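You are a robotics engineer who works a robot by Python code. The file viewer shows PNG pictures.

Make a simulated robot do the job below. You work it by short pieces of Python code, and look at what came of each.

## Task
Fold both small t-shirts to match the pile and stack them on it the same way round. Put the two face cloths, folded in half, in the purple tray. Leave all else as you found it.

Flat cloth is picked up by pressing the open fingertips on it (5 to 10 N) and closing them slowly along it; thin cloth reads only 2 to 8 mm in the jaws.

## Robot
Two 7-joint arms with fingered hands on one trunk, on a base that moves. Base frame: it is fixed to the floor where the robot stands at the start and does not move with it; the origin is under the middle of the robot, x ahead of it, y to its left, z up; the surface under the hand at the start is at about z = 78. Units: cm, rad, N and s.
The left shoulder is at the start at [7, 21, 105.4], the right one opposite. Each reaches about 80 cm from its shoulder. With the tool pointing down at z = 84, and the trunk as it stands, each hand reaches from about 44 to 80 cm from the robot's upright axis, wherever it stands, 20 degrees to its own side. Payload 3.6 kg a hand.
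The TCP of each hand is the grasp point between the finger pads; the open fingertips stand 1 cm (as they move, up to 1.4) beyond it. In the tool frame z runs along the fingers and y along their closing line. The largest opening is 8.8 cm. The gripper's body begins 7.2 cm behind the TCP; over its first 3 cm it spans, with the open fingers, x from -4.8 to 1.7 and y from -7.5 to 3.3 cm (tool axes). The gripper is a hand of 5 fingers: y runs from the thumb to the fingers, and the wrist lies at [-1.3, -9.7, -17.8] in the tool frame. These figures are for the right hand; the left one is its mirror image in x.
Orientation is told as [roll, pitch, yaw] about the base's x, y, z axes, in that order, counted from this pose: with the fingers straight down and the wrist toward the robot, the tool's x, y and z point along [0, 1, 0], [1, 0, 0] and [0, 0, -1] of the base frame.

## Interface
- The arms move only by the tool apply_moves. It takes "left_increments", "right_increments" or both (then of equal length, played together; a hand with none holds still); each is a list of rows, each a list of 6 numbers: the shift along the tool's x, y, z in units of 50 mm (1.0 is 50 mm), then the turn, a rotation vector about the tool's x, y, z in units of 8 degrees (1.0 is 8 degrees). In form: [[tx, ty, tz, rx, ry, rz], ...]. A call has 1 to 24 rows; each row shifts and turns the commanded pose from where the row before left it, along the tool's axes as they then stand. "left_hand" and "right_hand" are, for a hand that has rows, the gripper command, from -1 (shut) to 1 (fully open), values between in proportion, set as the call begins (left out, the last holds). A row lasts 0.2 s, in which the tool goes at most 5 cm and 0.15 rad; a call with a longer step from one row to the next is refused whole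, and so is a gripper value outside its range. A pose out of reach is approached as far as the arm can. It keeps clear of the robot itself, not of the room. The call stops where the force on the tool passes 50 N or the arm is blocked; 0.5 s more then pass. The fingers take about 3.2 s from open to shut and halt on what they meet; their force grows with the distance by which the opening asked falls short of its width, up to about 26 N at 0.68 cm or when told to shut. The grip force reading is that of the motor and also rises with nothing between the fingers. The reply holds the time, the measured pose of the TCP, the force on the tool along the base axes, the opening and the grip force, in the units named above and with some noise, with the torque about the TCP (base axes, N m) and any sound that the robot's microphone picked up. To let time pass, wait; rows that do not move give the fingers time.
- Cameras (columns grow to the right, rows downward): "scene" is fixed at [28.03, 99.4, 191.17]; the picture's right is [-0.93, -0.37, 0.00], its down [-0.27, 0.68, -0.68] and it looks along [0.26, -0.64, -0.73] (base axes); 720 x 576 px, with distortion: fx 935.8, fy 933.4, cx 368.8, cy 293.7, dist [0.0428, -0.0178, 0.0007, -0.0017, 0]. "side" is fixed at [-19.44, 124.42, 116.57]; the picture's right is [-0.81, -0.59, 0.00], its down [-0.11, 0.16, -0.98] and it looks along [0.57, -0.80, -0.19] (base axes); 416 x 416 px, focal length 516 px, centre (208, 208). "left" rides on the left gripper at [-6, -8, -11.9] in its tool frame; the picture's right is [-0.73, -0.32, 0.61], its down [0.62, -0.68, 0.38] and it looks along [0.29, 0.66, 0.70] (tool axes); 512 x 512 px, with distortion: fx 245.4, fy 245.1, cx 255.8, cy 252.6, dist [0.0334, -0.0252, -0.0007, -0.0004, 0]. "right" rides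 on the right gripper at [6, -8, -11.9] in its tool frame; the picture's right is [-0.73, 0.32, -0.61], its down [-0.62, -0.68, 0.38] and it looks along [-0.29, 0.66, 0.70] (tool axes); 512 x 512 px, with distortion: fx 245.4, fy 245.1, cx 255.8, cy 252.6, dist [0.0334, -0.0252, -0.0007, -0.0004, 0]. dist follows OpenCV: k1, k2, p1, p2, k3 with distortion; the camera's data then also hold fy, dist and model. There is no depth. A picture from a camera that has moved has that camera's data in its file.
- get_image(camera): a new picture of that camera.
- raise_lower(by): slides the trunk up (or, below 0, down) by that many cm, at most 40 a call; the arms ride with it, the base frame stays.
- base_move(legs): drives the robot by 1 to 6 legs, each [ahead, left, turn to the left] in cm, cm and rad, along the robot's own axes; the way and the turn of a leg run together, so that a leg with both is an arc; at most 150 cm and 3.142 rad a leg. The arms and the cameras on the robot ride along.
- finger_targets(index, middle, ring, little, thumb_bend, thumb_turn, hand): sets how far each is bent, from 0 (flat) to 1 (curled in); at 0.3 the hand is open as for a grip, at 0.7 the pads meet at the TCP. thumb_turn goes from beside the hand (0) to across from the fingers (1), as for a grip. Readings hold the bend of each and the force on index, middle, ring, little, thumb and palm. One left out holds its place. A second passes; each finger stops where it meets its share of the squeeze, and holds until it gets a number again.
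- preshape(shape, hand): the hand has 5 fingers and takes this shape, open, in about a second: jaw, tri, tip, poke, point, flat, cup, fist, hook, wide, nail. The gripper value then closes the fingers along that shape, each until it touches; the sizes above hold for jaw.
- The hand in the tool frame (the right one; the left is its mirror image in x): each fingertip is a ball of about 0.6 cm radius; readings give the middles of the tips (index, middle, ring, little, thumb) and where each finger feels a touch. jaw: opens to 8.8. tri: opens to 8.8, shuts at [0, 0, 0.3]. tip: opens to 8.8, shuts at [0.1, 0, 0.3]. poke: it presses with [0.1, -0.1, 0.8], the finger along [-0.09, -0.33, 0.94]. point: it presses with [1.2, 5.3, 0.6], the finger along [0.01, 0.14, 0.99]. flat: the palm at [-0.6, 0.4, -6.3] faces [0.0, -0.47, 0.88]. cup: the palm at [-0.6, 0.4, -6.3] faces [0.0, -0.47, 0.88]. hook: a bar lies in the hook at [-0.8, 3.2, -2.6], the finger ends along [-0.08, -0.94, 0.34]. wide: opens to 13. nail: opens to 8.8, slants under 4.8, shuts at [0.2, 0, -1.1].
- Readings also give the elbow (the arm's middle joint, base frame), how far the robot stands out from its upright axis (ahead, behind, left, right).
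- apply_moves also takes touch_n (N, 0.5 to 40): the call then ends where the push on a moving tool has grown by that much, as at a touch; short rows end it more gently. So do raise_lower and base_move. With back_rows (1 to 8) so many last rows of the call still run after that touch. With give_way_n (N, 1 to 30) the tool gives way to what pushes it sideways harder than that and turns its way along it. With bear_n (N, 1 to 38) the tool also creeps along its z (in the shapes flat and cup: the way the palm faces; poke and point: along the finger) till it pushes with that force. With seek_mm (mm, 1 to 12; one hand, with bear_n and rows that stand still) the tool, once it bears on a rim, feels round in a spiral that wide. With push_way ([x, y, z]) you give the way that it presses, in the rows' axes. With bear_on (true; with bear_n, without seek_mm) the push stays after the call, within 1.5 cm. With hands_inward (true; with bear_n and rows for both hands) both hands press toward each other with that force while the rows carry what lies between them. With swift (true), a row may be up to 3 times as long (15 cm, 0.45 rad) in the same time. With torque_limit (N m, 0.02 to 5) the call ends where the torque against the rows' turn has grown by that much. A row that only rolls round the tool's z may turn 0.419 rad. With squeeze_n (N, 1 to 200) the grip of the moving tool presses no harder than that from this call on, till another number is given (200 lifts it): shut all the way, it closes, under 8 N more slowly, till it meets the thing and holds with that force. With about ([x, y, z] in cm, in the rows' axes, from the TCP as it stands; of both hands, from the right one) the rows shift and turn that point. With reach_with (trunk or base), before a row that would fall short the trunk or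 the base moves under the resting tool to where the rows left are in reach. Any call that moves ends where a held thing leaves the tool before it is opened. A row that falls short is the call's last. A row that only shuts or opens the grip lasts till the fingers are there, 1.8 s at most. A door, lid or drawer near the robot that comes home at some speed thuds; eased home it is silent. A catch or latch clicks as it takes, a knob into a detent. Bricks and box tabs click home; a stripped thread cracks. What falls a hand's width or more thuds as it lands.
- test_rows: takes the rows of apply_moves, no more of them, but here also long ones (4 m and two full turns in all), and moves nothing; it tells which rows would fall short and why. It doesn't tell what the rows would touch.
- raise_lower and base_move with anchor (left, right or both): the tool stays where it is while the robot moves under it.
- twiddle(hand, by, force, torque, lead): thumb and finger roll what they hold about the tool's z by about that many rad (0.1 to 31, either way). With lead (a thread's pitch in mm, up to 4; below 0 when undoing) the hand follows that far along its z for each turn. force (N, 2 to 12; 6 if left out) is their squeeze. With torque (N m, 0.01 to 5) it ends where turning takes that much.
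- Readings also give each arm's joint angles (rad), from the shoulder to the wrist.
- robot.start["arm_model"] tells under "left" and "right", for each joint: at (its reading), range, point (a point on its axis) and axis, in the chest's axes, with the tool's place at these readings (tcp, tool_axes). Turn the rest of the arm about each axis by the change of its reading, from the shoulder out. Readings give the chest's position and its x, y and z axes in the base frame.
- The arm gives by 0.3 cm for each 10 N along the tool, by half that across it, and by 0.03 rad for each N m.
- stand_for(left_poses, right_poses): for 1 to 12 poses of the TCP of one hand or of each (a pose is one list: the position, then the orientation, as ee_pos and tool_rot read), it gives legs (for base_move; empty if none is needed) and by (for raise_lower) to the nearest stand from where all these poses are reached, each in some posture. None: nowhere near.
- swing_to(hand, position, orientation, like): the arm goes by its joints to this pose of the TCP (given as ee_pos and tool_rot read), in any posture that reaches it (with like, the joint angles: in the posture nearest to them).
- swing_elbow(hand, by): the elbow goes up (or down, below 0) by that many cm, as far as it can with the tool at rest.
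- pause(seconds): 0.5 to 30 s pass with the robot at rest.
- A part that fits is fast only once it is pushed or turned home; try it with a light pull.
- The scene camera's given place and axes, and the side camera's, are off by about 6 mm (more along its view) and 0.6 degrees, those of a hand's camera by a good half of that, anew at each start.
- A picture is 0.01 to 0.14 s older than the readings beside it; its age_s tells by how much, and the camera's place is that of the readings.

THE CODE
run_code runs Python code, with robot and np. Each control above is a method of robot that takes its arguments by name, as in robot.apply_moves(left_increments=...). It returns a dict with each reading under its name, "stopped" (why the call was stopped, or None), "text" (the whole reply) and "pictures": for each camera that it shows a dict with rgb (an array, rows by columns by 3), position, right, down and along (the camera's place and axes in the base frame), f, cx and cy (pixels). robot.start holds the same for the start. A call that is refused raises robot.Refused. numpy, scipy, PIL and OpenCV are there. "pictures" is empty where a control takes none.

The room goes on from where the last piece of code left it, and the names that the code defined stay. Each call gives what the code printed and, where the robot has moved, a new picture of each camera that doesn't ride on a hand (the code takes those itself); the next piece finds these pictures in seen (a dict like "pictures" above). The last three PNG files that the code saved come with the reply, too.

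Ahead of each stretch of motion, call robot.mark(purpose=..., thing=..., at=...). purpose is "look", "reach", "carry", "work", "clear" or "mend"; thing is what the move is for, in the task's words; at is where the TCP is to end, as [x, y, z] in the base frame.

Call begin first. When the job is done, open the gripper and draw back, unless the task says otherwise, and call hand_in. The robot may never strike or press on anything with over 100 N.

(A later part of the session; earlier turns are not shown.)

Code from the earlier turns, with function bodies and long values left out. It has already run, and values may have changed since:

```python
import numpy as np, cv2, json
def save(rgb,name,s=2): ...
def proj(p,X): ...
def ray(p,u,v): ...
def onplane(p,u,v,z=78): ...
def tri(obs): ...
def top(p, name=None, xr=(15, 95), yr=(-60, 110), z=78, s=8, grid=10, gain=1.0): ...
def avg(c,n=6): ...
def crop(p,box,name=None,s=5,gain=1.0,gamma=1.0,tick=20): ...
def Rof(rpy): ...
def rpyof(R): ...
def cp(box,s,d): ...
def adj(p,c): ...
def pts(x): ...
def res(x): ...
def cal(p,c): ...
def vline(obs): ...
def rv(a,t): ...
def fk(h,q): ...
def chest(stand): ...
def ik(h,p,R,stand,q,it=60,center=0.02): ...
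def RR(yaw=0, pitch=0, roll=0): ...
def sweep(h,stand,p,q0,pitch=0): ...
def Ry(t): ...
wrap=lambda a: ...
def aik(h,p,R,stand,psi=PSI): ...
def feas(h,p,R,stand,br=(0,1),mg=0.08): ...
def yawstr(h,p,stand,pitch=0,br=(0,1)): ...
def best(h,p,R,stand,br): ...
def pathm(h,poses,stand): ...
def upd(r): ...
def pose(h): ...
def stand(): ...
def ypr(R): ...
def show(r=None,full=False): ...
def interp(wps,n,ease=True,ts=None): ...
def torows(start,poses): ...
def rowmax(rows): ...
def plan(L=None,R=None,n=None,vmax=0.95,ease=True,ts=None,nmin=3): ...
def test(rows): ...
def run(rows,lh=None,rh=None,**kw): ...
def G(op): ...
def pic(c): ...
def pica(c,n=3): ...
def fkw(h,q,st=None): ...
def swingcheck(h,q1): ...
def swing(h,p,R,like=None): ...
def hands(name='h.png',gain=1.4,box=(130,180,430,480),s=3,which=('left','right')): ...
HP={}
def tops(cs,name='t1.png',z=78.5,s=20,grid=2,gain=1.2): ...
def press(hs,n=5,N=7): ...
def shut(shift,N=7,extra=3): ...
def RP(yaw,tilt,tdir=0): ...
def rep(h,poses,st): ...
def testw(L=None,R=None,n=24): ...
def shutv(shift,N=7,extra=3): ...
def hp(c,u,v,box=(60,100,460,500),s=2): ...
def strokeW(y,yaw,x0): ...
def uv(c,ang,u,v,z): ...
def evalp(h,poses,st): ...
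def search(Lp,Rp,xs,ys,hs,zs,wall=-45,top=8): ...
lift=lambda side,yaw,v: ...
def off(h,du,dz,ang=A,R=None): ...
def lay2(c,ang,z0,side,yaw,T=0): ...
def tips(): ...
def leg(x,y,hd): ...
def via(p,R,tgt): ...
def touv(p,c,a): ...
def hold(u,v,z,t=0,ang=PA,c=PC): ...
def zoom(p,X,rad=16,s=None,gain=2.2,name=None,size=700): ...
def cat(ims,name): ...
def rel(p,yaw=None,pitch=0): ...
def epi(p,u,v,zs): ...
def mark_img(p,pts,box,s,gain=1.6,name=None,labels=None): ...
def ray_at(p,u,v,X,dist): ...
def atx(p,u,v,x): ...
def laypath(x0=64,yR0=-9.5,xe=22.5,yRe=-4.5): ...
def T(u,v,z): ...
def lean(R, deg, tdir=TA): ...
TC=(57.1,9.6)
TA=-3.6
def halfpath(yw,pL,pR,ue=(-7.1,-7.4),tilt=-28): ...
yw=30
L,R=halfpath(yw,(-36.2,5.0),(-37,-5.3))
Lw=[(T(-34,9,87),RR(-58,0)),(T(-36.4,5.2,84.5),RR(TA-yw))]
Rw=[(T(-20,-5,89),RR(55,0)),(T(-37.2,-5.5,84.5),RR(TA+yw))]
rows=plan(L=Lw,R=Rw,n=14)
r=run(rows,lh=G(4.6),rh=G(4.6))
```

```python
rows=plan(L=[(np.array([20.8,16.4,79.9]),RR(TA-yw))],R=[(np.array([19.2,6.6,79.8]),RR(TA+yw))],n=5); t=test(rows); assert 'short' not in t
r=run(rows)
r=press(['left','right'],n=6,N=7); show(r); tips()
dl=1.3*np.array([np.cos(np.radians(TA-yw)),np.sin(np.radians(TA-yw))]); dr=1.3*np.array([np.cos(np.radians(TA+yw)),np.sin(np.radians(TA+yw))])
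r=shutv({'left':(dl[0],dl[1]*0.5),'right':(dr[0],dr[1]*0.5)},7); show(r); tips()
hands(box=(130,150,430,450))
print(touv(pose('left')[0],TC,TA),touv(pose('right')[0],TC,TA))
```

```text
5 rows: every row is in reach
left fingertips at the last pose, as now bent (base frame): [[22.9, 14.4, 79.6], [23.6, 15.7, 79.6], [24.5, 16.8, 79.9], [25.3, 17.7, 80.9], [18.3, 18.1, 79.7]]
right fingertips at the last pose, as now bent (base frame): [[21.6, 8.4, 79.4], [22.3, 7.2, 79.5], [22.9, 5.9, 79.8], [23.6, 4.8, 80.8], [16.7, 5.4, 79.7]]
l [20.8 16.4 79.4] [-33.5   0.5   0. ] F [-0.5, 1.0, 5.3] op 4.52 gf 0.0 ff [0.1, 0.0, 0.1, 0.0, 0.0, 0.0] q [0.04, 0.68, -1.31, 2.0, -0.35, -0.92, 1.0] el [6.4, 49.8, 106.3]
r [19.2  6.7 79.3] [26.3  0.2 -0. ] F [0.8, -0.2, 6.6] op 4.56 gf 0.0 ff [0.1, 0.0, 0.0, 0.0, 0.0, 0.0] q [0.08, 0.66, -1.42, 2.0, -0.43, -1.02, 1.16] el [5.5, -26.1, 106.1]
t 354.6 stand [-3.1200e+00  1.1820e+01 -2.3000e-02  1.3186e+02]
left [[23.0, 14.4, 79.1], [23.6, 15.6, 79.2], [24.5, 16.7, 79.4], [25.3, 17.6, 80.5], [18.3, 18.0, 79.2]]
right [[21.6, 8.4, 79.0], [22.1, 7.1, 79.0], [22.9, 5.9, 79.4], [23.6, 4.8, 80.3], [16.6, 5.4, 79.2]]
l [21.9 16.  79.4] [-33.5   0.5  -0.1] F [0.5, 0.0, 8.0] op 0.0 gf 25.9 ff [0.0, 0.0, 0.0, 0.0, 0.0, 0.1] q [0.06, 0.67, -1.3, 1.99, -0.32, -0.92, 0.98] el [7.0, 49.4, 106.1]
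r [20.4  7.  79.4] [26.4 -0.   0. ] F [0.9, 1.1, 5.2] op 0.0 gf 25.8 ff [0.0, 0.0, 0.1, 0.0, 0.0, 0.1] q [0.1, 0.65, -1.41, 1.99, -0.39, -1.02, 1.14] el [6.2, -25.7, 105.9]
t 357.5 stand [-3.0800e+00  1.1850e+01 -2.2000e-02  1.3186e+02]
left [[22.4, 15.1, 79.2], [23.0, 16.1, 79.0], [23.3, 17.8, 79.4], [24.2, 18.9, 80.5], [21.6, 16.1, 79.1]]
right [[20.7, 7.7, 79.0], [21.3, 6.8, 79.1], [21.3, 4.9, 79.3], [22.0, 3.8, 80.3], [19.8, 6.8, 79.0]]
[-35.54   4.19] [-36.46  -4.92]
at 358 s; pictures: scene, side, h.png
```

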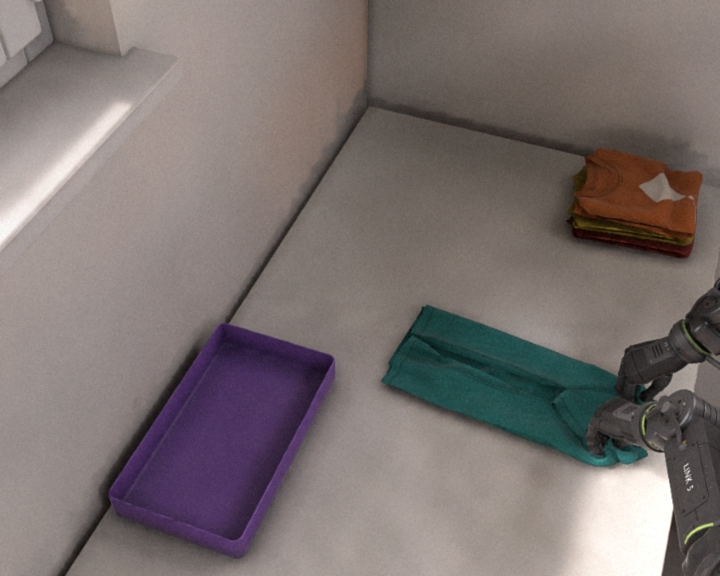

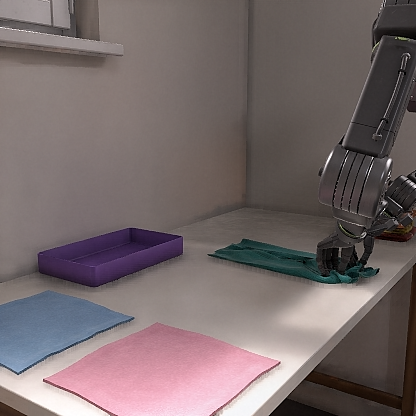

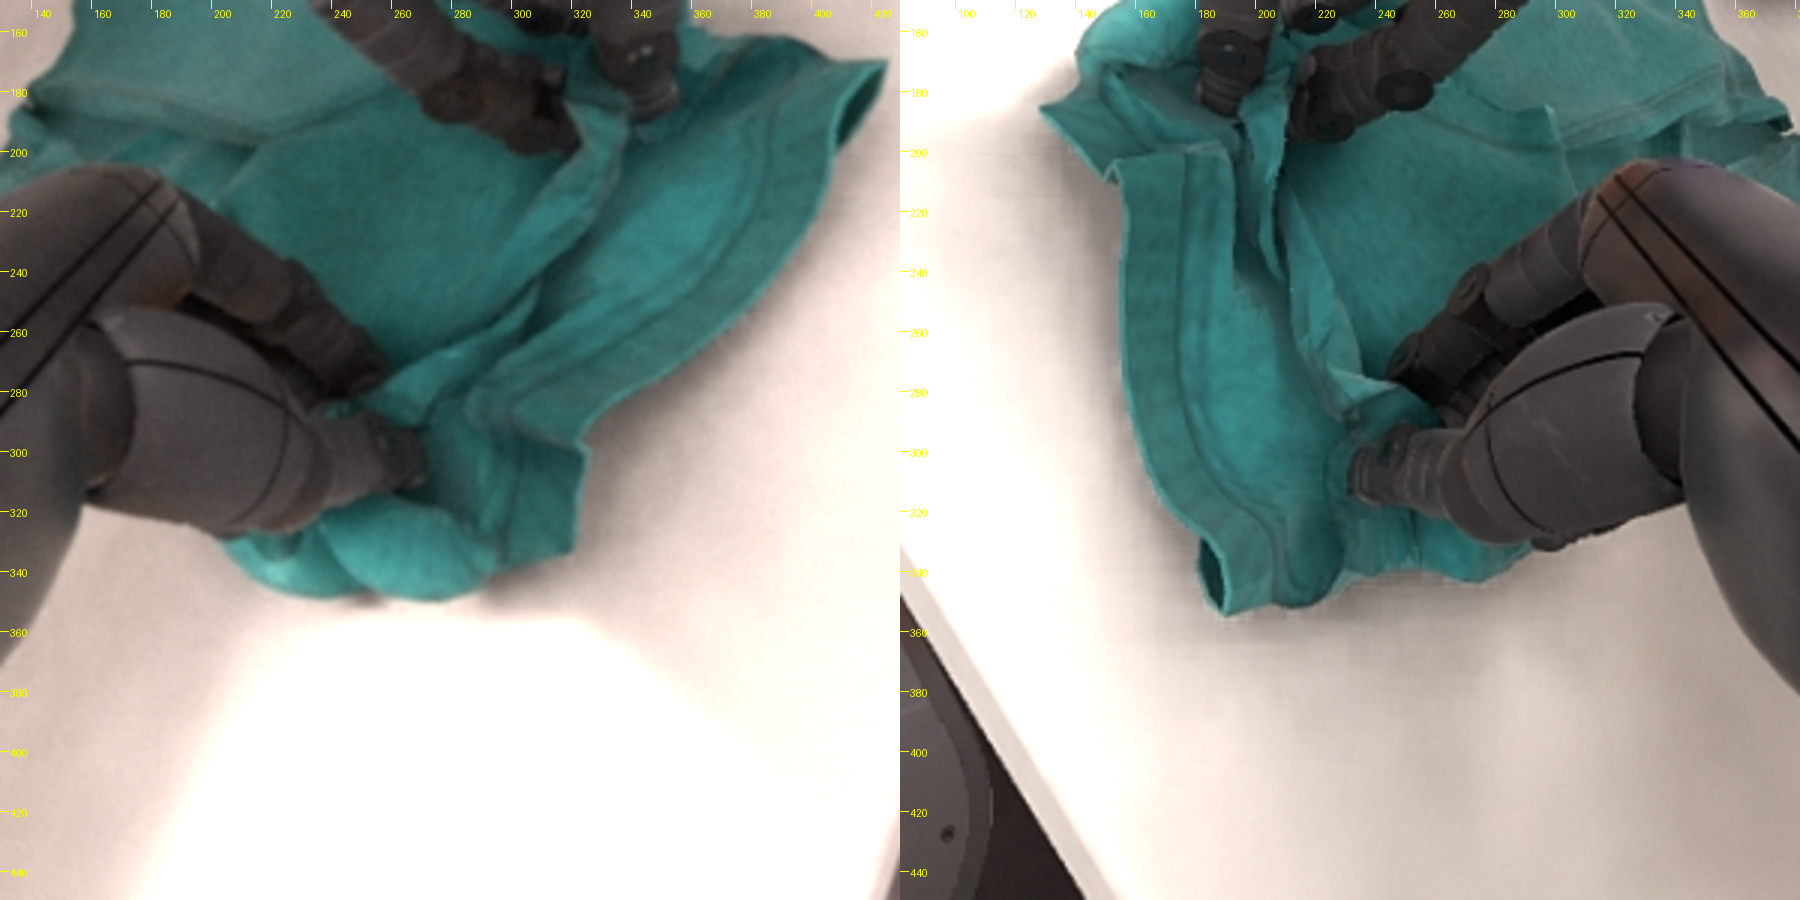

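```python
robot.mark(purpose='work',thing='teal t-shirt: fold in half, collar onto hem',at=T(-7.8,4.6,81.9).tolist())
L,R=halfpath(yw,(-35.54,4.6),(-36.46,-5.1),ue=(-7.7,-7.9))
rows=plan(L=L[1:6],R=R[1:6],n=16); t=test(rows); assert 'short' not in t
r=run(rows); show(r)
hands(box=(60,100,460,500),s=2)
V={c:pica(c,3) for c in ['side','scene']}
crop(V['side'],(190,170,400,300),'c.png',s=6,gain=1.9)
crop(V['scene'],(350,270,610,470),'b.png',s=5,gain=1.8)
```

```text
16 rows: every row is in reach
left fingertips at the last pose, as now bent (base frame): [[48.5, 13.9, 84.1], [48.9, 15.0, 83.8], [49.4, 16.7, 84.0], [50.6, 17.7, 84.6], [47.7, 14.8, 84.5]]
right fingertips at the last pose, as now bent (base frame): [[47.3, 5.9, 84.4], [47.7, 4.9, 84.1], [48.0, 3.0, 84.2], [49.0, 2.0, 84.9], [46.5, 4.9, 84.8]]
l [48.1 14.8 84.6] [-36.4 -22.7 -13.5] F [-0.7, -2.1, 1.4] op 0.0 gf 26.2 ff [0.0, 0.0, 0.0, 0.0, 0.0, 0.1] q [0.77, 0.27, -1.08, 1.11, 0.97, -1.13, 0.16] el [26.5, 37.9, 111.1]
r [47.2  5.1 84.8] [ 29.1 -22.4  13.7] F [-0.1, 4.0, -1.2] op 0.0 gf 25.8 ff [0.0, 0.0, 0.0, 0.1, 0.0, 0.0] q [0.76, 0.35, -1.11, 1.2, 0.97, -1.1, 0.28] el [24.5, -17.8, 111.2]
t 362.1 stand [-2.7100e+00  1.1800e+01 -2.3000e-02  1.3188e+02]
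at 367 s; pictures: scene, side, h.png, c.png, b.png
```

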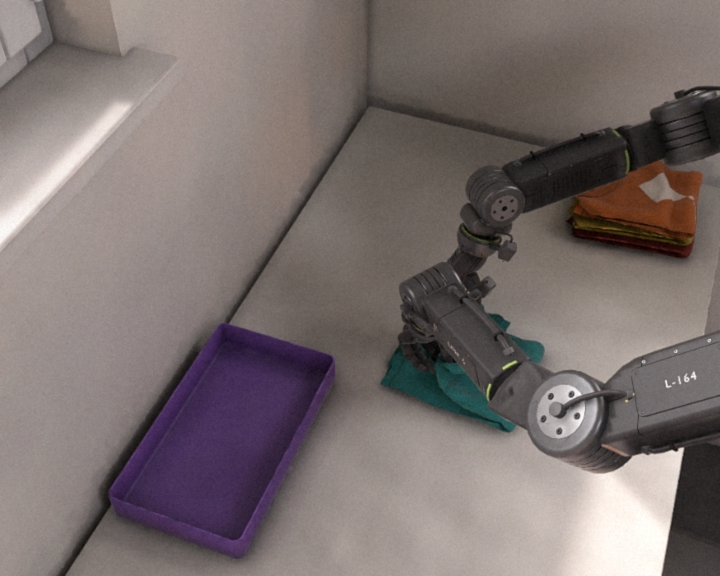

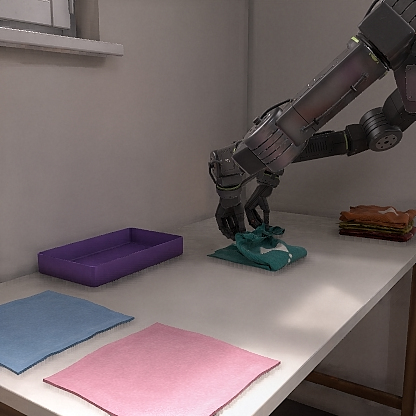

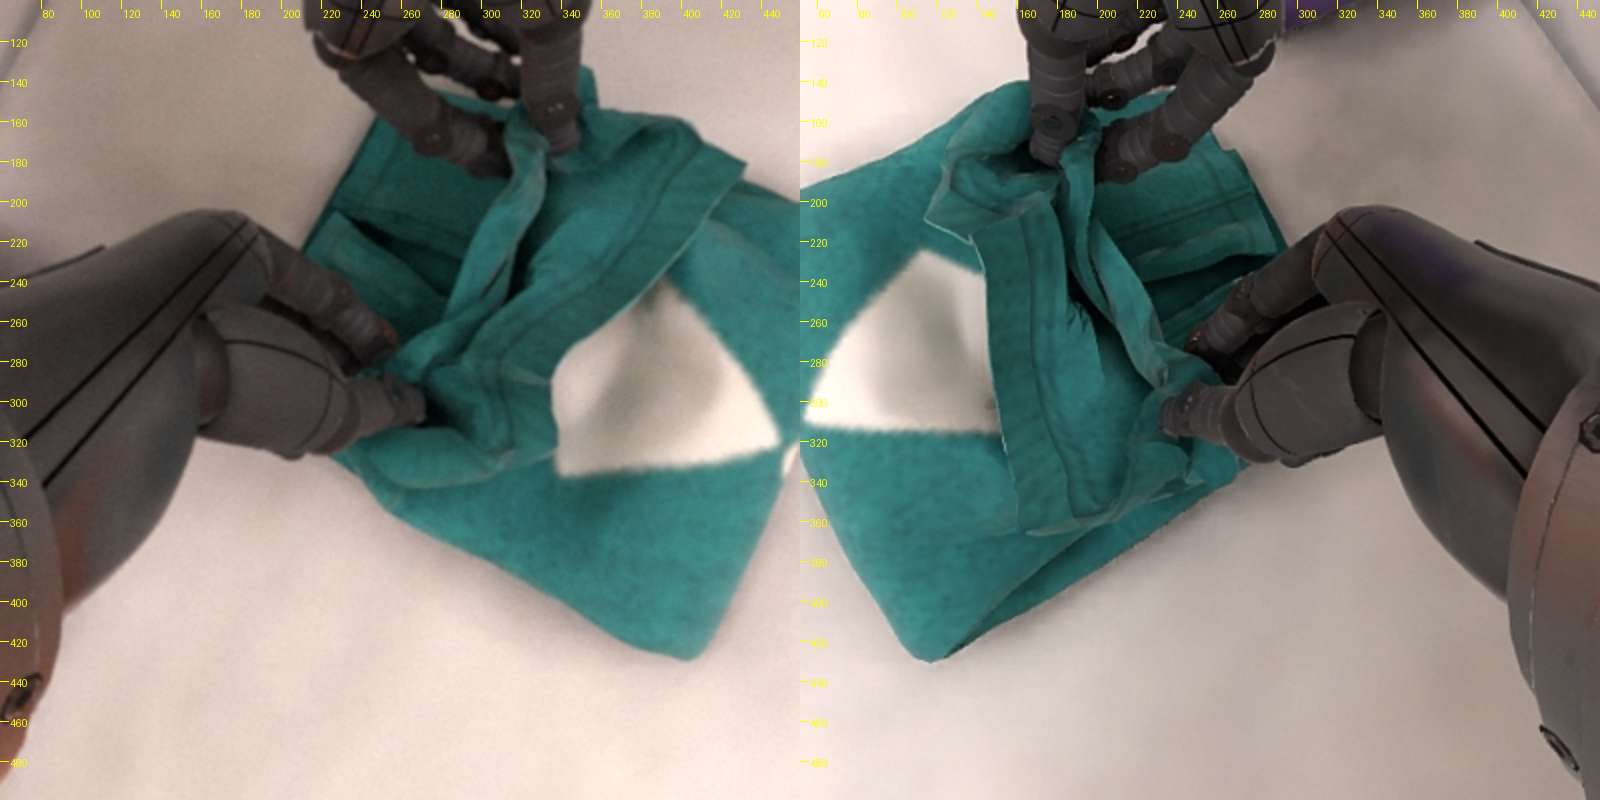

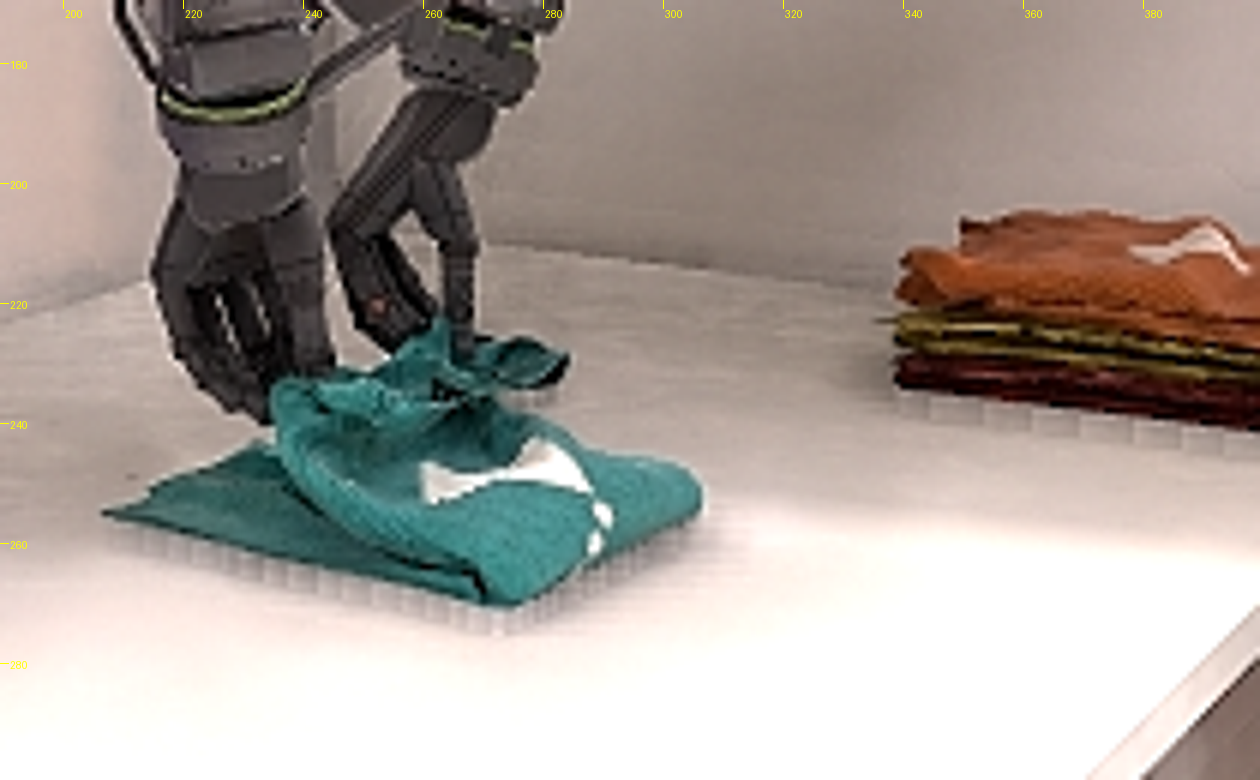

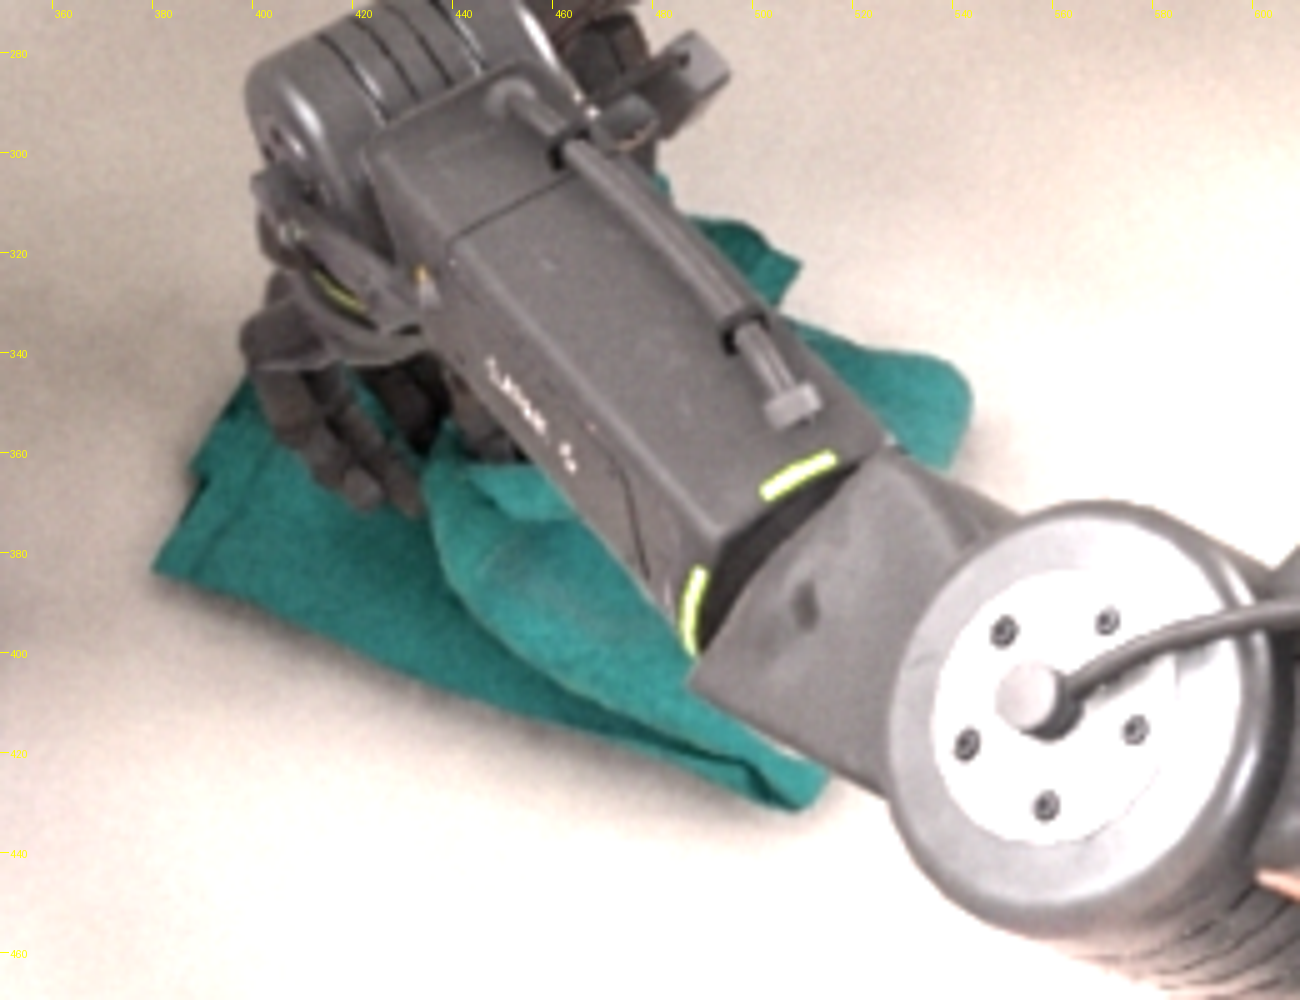

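```python
for u,v,z in [(510,431,78.6),(380,383,78.6),(542,346,79.8),(514,426,79.3)]:
    p=onplane(V['scene'],u,v,z); print((u,v),p.round(1),touv(p,TC,TA))
pl,pr=HP['left'],HP['right']
for P_,u,v,z in [(pl,405,428,79.2),(pl,440,350,79.5),(pr,117,429,79.2),(pr,70,350,79.5),(pl,250,150,78.8),(pl,212,222,78.8)]:
    p=onplane(P_,u,v,z); print((u,v),p.round(1),touv(p,TC,TA))
print(tri([(pl,432,181),(pr,165,366)]),tri([(pl,336,325),(pr,113,209)]))
```

```text
(510, 431) [36.4 19.  78.6] [-21.23   8.1 ]
(380, 383) [57.  18.1 78.6] [-0.64  8.51]
(542, 346) [36.2  2.7 79.8] [-20.46  -8.23]
(514, 426) [36.1 18.4 79.3] [-21.55   7.51]
(405, 428) [37.  18.8 79.2] [-20.65   7.91]
(440, 350) [36.8 13.2 79.5] [-20.53   2.29]
(117, 429) [36.3  2.2 79.2] [-20.34  -8.7 ]
(70, 350) [36.2  8.3 79.5] [-20.78  -2.57]
(250, 150) [56.7  2.4 78.8] [ 0.05 -7.19]
(212, 222) [57.1 10.6 78.8] [-0.06  1.  ]
(array([41.51407448,  4.54706246, 84.33889308]), [0.15668976156778944, 0.1566897615677932]) (array([43.25060236, 14.44508437, 83.27683947]), [0.20792801465053848, 0.20792801465053404])
at 367 s; pictures: none, as the robot has not moved
```

```python
Lw=[(T(-7.6,4.7,81.9),RP(TA-yw,-28,TA))]; Rw=[(T(-7.6,-5.1,81.9),RP(TA+yw,-28,TA))]
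rows=plan(L=Lw,R=Rw,n=4); t=test(rows); assert 'short' not in t
r=run(rows); show(r)
robot.mark(purpose='work',thing='teal t-shirt: let go and stroke the collar flat',at=T(2,4.6,82).tolist())
Lw=[(T(-7.3,4.7,82.2),RP(TA-yw,-26,TA)),(T(-7.0,4.7,83.5),RP(TA-yw,-20,TA)),(T(-9,4.7,86.3),RP(TA-yw,-8,TA)),(T(-13,4.5,86),RP(TA-yw,2,TA))]
Rw=[(T(-7.3,-5.1,82.2),RP(TA+yw,-26,TA)),(T(-7.0,-5.1,83.5),RP(TA+yw,-20,TA)),(T(-9,-5.1,86.3),RP(TA+yw,-8,TA)),(T(-13,-4.9,86),RP(TA+yw,2,TA))]
rows=plan(L=Lw,R=Rw,n=13,ts=[0,0.35,0.52,0.76,1]); t=test(rows); assert 'short' not in t
r=run(rows,lh=G(3.0),rh=G(3.0)); show(r); tips()
hands(box=(60,100,460,500),s=2)
tops([('left',(32,60),(-2,22)),('right',(32,60),(-2,22))],z=80.5,s=36,grid=2,gain=1.5)
V={c:pica(c,3) for c in ['side','scene']}
crop(V['side'],(190,190,330,290),'c.png',s=9,gain=1.9)
```

```text
4 rows: every row is in reach
left fingertips at the last pose, as now bent (base frame): [[50.2, 13.8, 81.4], [50.6, 14.9, 81.0], [51.1, 16.6, 81.3], [52.4, 17.6, 81.8], [49.5, 14.7, 81.9]]
right fingertips at the last pose, as now bent (base frame): [[49.4, 5.8, 81.5], [49.7, 4.8, 81.2], [50.0, 2.9, 81.4], [51.0, 1.9, 82.0], [48.5, 4.8, 81.9]]
l [49.8 14.8 81.9] [-36.7 -24.1 -14.9] F [-0.5, -2.3, 1.6] op 0.0 gf 26.1 ff [0.0, 0.0, 0.0, 0.1, 0.0, 0.0] q [0.8, 0.15, -1.06, 0.81, 1.03, -1.06, -0.01] el [27.5, 34.3, 111.6]
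r [49.2  5.  82. ] [ 29.6 -24.1  14.8] F [-0.7, 3.7, 0.1] op 0.0 gf 26.3 ff [0.0, 0.0, 0.0, 0.1, 0.0, 0.1] q [0.79, 0.23, -1.09, 0.91, 1.04, -1.05, 0.11] el [25.9, -14.3, 111.4]
t 368.6 stand [-2.6800e+00  1.1810e+01 -2.3000e-02  1.3188e+02]
13 rows: every row is in reach
left fingertips at the last pose, as now bent (base frame): [[45.0, 14.0, 85.7], [45.6, 15.0, 85.6], [45.9, 16.7, 86.0], [46.7, 17.7, 87.0], [44.2, 14.9, 85.8]]
right fingertips at the last pose, as now bent (base frame): [[44.2, 6.3, 85.6], [44.6, 5.3, 85.5], [44.7, 3.5, 86.0], [45.3, 2.5, 87.0], [43.2, 5.4, 85.6]]
l [44.5 14.9 86. ] [-33.7   1.9   0.8] F [0.3, 0.4, -0.1] op 3.2 gf 0.1 ff [0.0, 0.0, 0.0, 0.1, 0.0, 0.1] q [0.51, 0.51, -1.11, 1.69, 0.32, -0.9, 0.56] el [19.5, 45.1, 108.0]
r [43.8  5.5 86. ] [26.2  1.9 -0.9] F [1.2, 0.0, -0.9] op 3.16 gf 0.1 ff [0.0, 0.0, 0.0, 0.1, 0.0, 0.0] q [0.52, 0.54, -1.15, 1.73, 0.26, -0.93, 0.71] el [17.8, -23.2, 108.4]
t 372.3 stand [-2.8000e+00  1.1810e+01 -2.3000e-02  1.3184e+02]
left [[45.9, 13.3, 85.7], [46.7, 14.5, 85.8], [47.5, 15.7, 86.0], [48.4, 16.6, 87.2], [42.6, 16.1, 85.8]]
right [[45.5, 6.9, 85.7], [46.1, 5.6, 85.7], [46.7, 4.4, 86.0], [47.5, 3.3, 87.1], [41.8, 4.6, 85.7]]
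at 372 s; pictures: scene, side, h.png, t1.png, c.png
```

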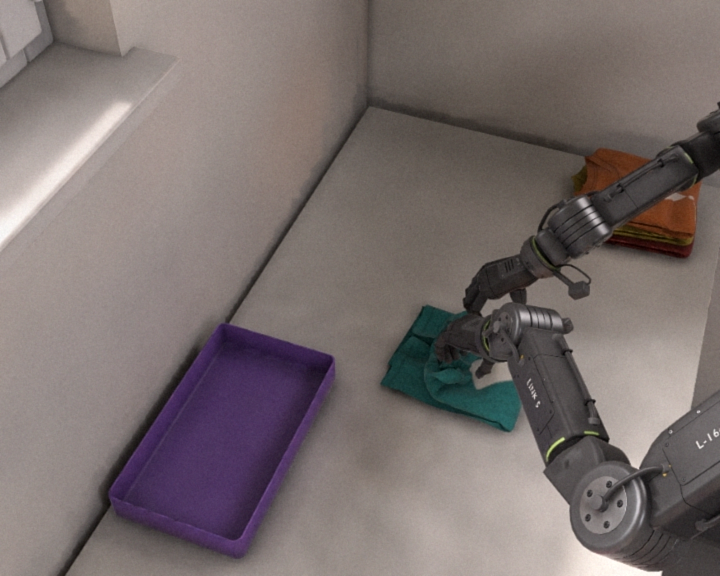

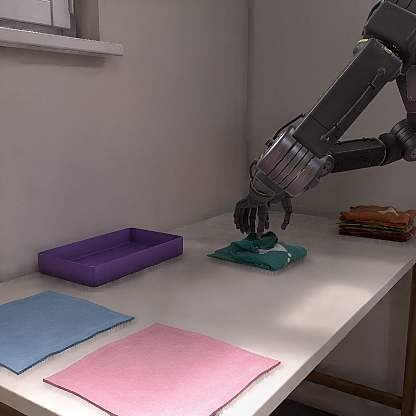

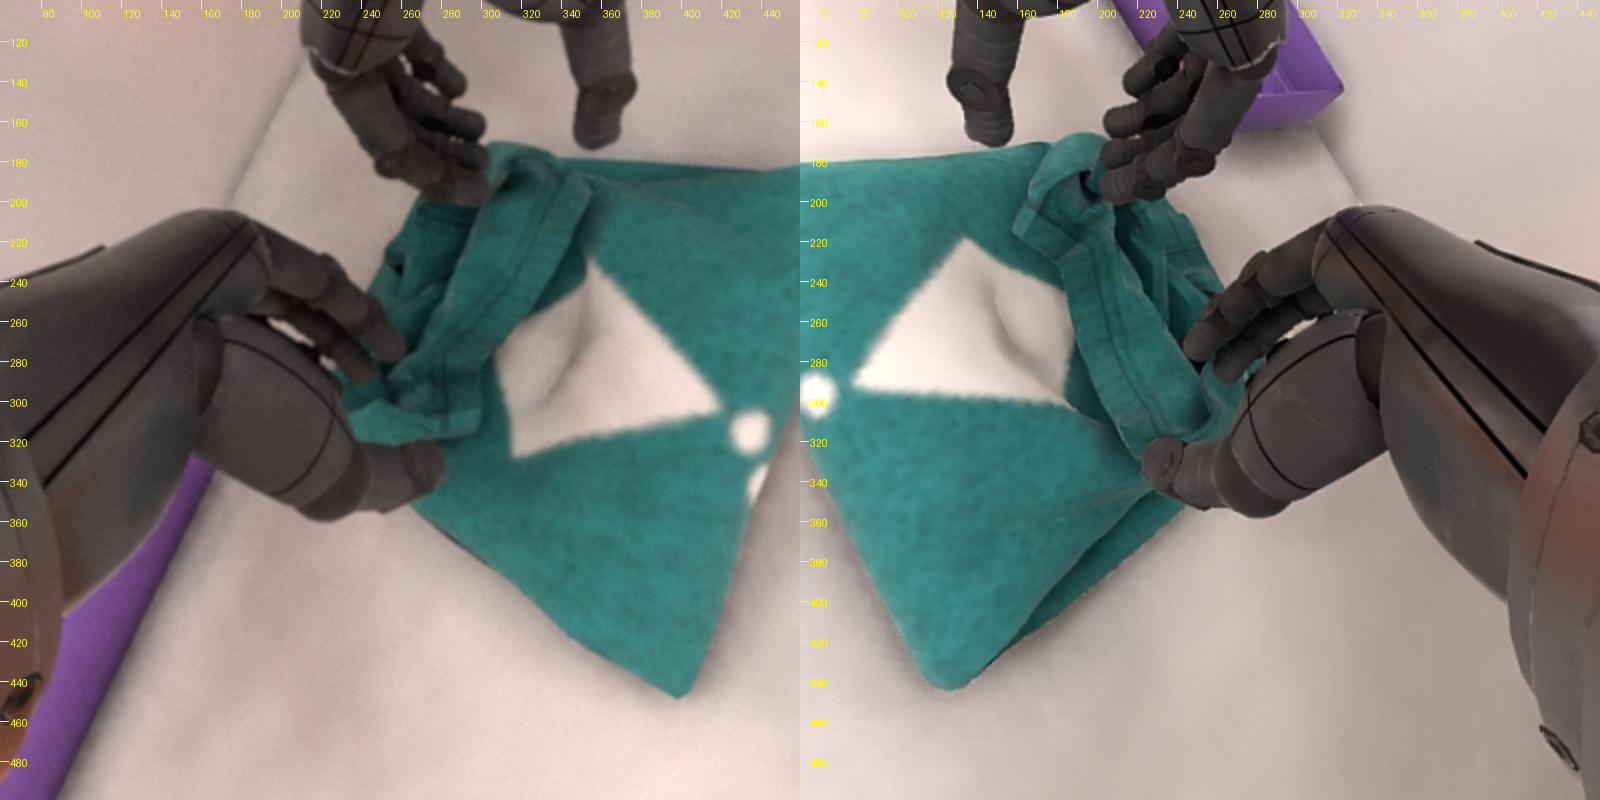

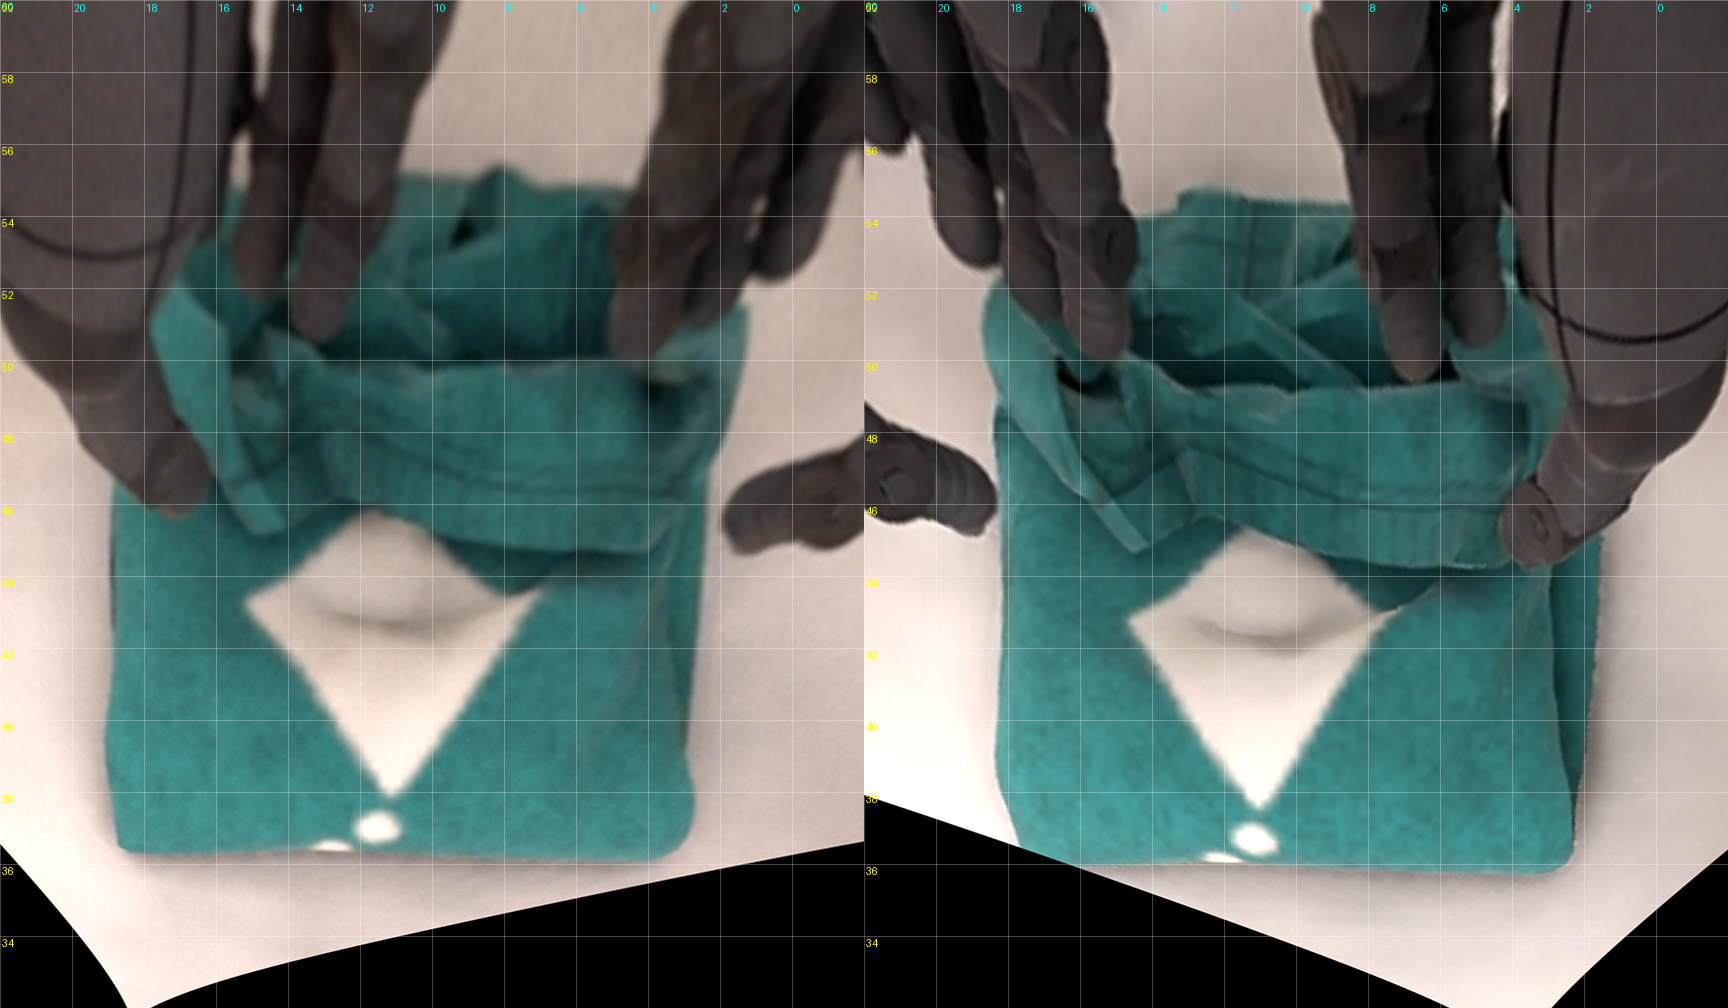

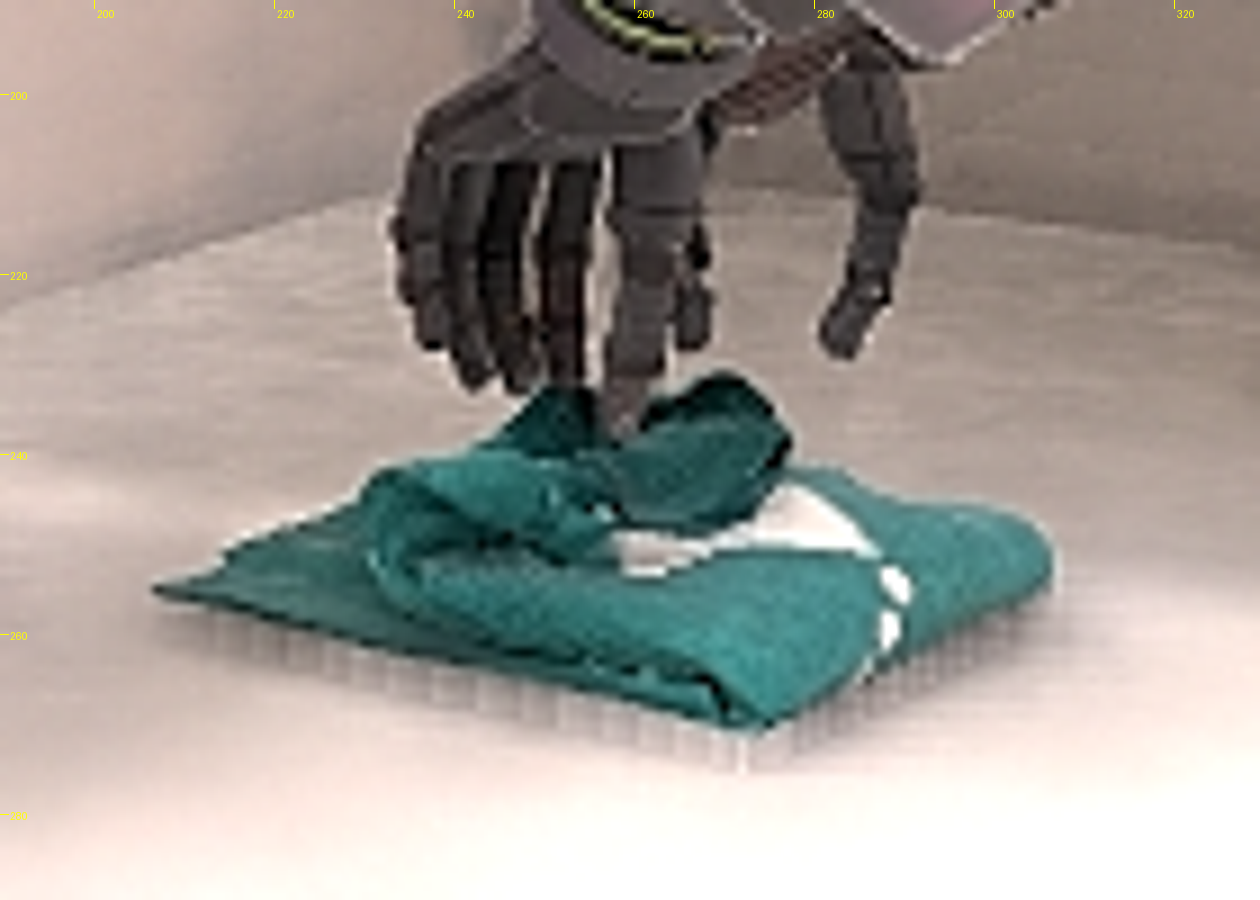

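```python
def st_(u,z,t,v): return (T(u,v,z),RP(TA+(-yw if v>0 else yw),t,TA))
K=[(-16.3,84.2,-4),(-16.6,82.0,-8),(-13,81.9,-8),(-8,81.7,-8),(-3,81.3,-6),(0.5,81.2,-4),(1.2,85,0)]
Lw=[st_(u,z,t,4.4) for u,z,t in K]; Rw=[st_(u,z,t,-5.1) for u,z,t in K]
rows=plan(L=Lw,R=Rw,n=20,ts=[0,0.1,0.2,0.35,0.52,0.7,0.85,1]); t=test(rows); assert 'short' not in t
r=run(rows); show(r); tips()
hands(box=(60,100,460,500),s=2)
tops([('left',(34,62),(-2,22)),('right',(34,62),(-2,22))],z=80,s=36,grid=2,gain=1.5)
V={c:pica(c,3) for c in ['side','scene']}
crop(V['side'],(190,190,330,290),'c.png',s=9,gain=1.9)
```

```text
20 rows: every row is in reach
left fingertips at the last pose, as now bent (base frame): [[60.0, 12.4, 84.7], [60.8, 13.5, 84.7], [61.6, 14.7, 84.9], [62.5, 15.7, 86.0], [56.7, 15.1, 84.8]]
right fingertips at the last pose, as now bent (base frame): [[59.6, 5.9, 84.6], [60.2, 4.7, 84.6], [60.9, 3.4, 84.8], [61.6, 2.4, 85.9], [56.0, 3.6, 84.7]]
l [58.6 14.  84.9] [-33.4  -0.1   0. ] F [-0.1, 0.4, -0.3] op 3.2 gf 0.0 ff [0.1, 0.0, 0.0, 0.1, 0.0, 0.0] q [0.82, 0.2, -1.11, 0.92, 0.75, -0.68, 0.13] el [27.6, 35.8, 111.9]
r [58.   4.6 84.9] [26.4 -0.4  0.1] F [-0.3, 0.1, -0.9] op 3.13 gf 0.0 ff [0.0, 0.0, 0.0, 0.0, 0.0, 0.0] q [0.83, 0.28, -1.19, 1.01, 0.72, -0.68, 0.3] el [26.3, -15.9, 112.3]
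t 377.4 stand [-2.6900e+00  1.1800e+01 -2.3000e-02  1.3182e+02]
left [[60.0, 12.4, 84.5], [60.8, 13.6, 84.6], [61.6, 14.7, 85.0], [62.5, 15.7, 85.9], [56.8, 15.2, 84.7]]
right [[59.6, 6.0, 84.6], [60.3, 4.6, 84.6], [60.9, 3.4, 84.8], [61.7, 2.4, 85.9], [56.0, 3.6, 84.7]]
at 377 s; pictures: scene, side, h.png, t1.png, c.png
```

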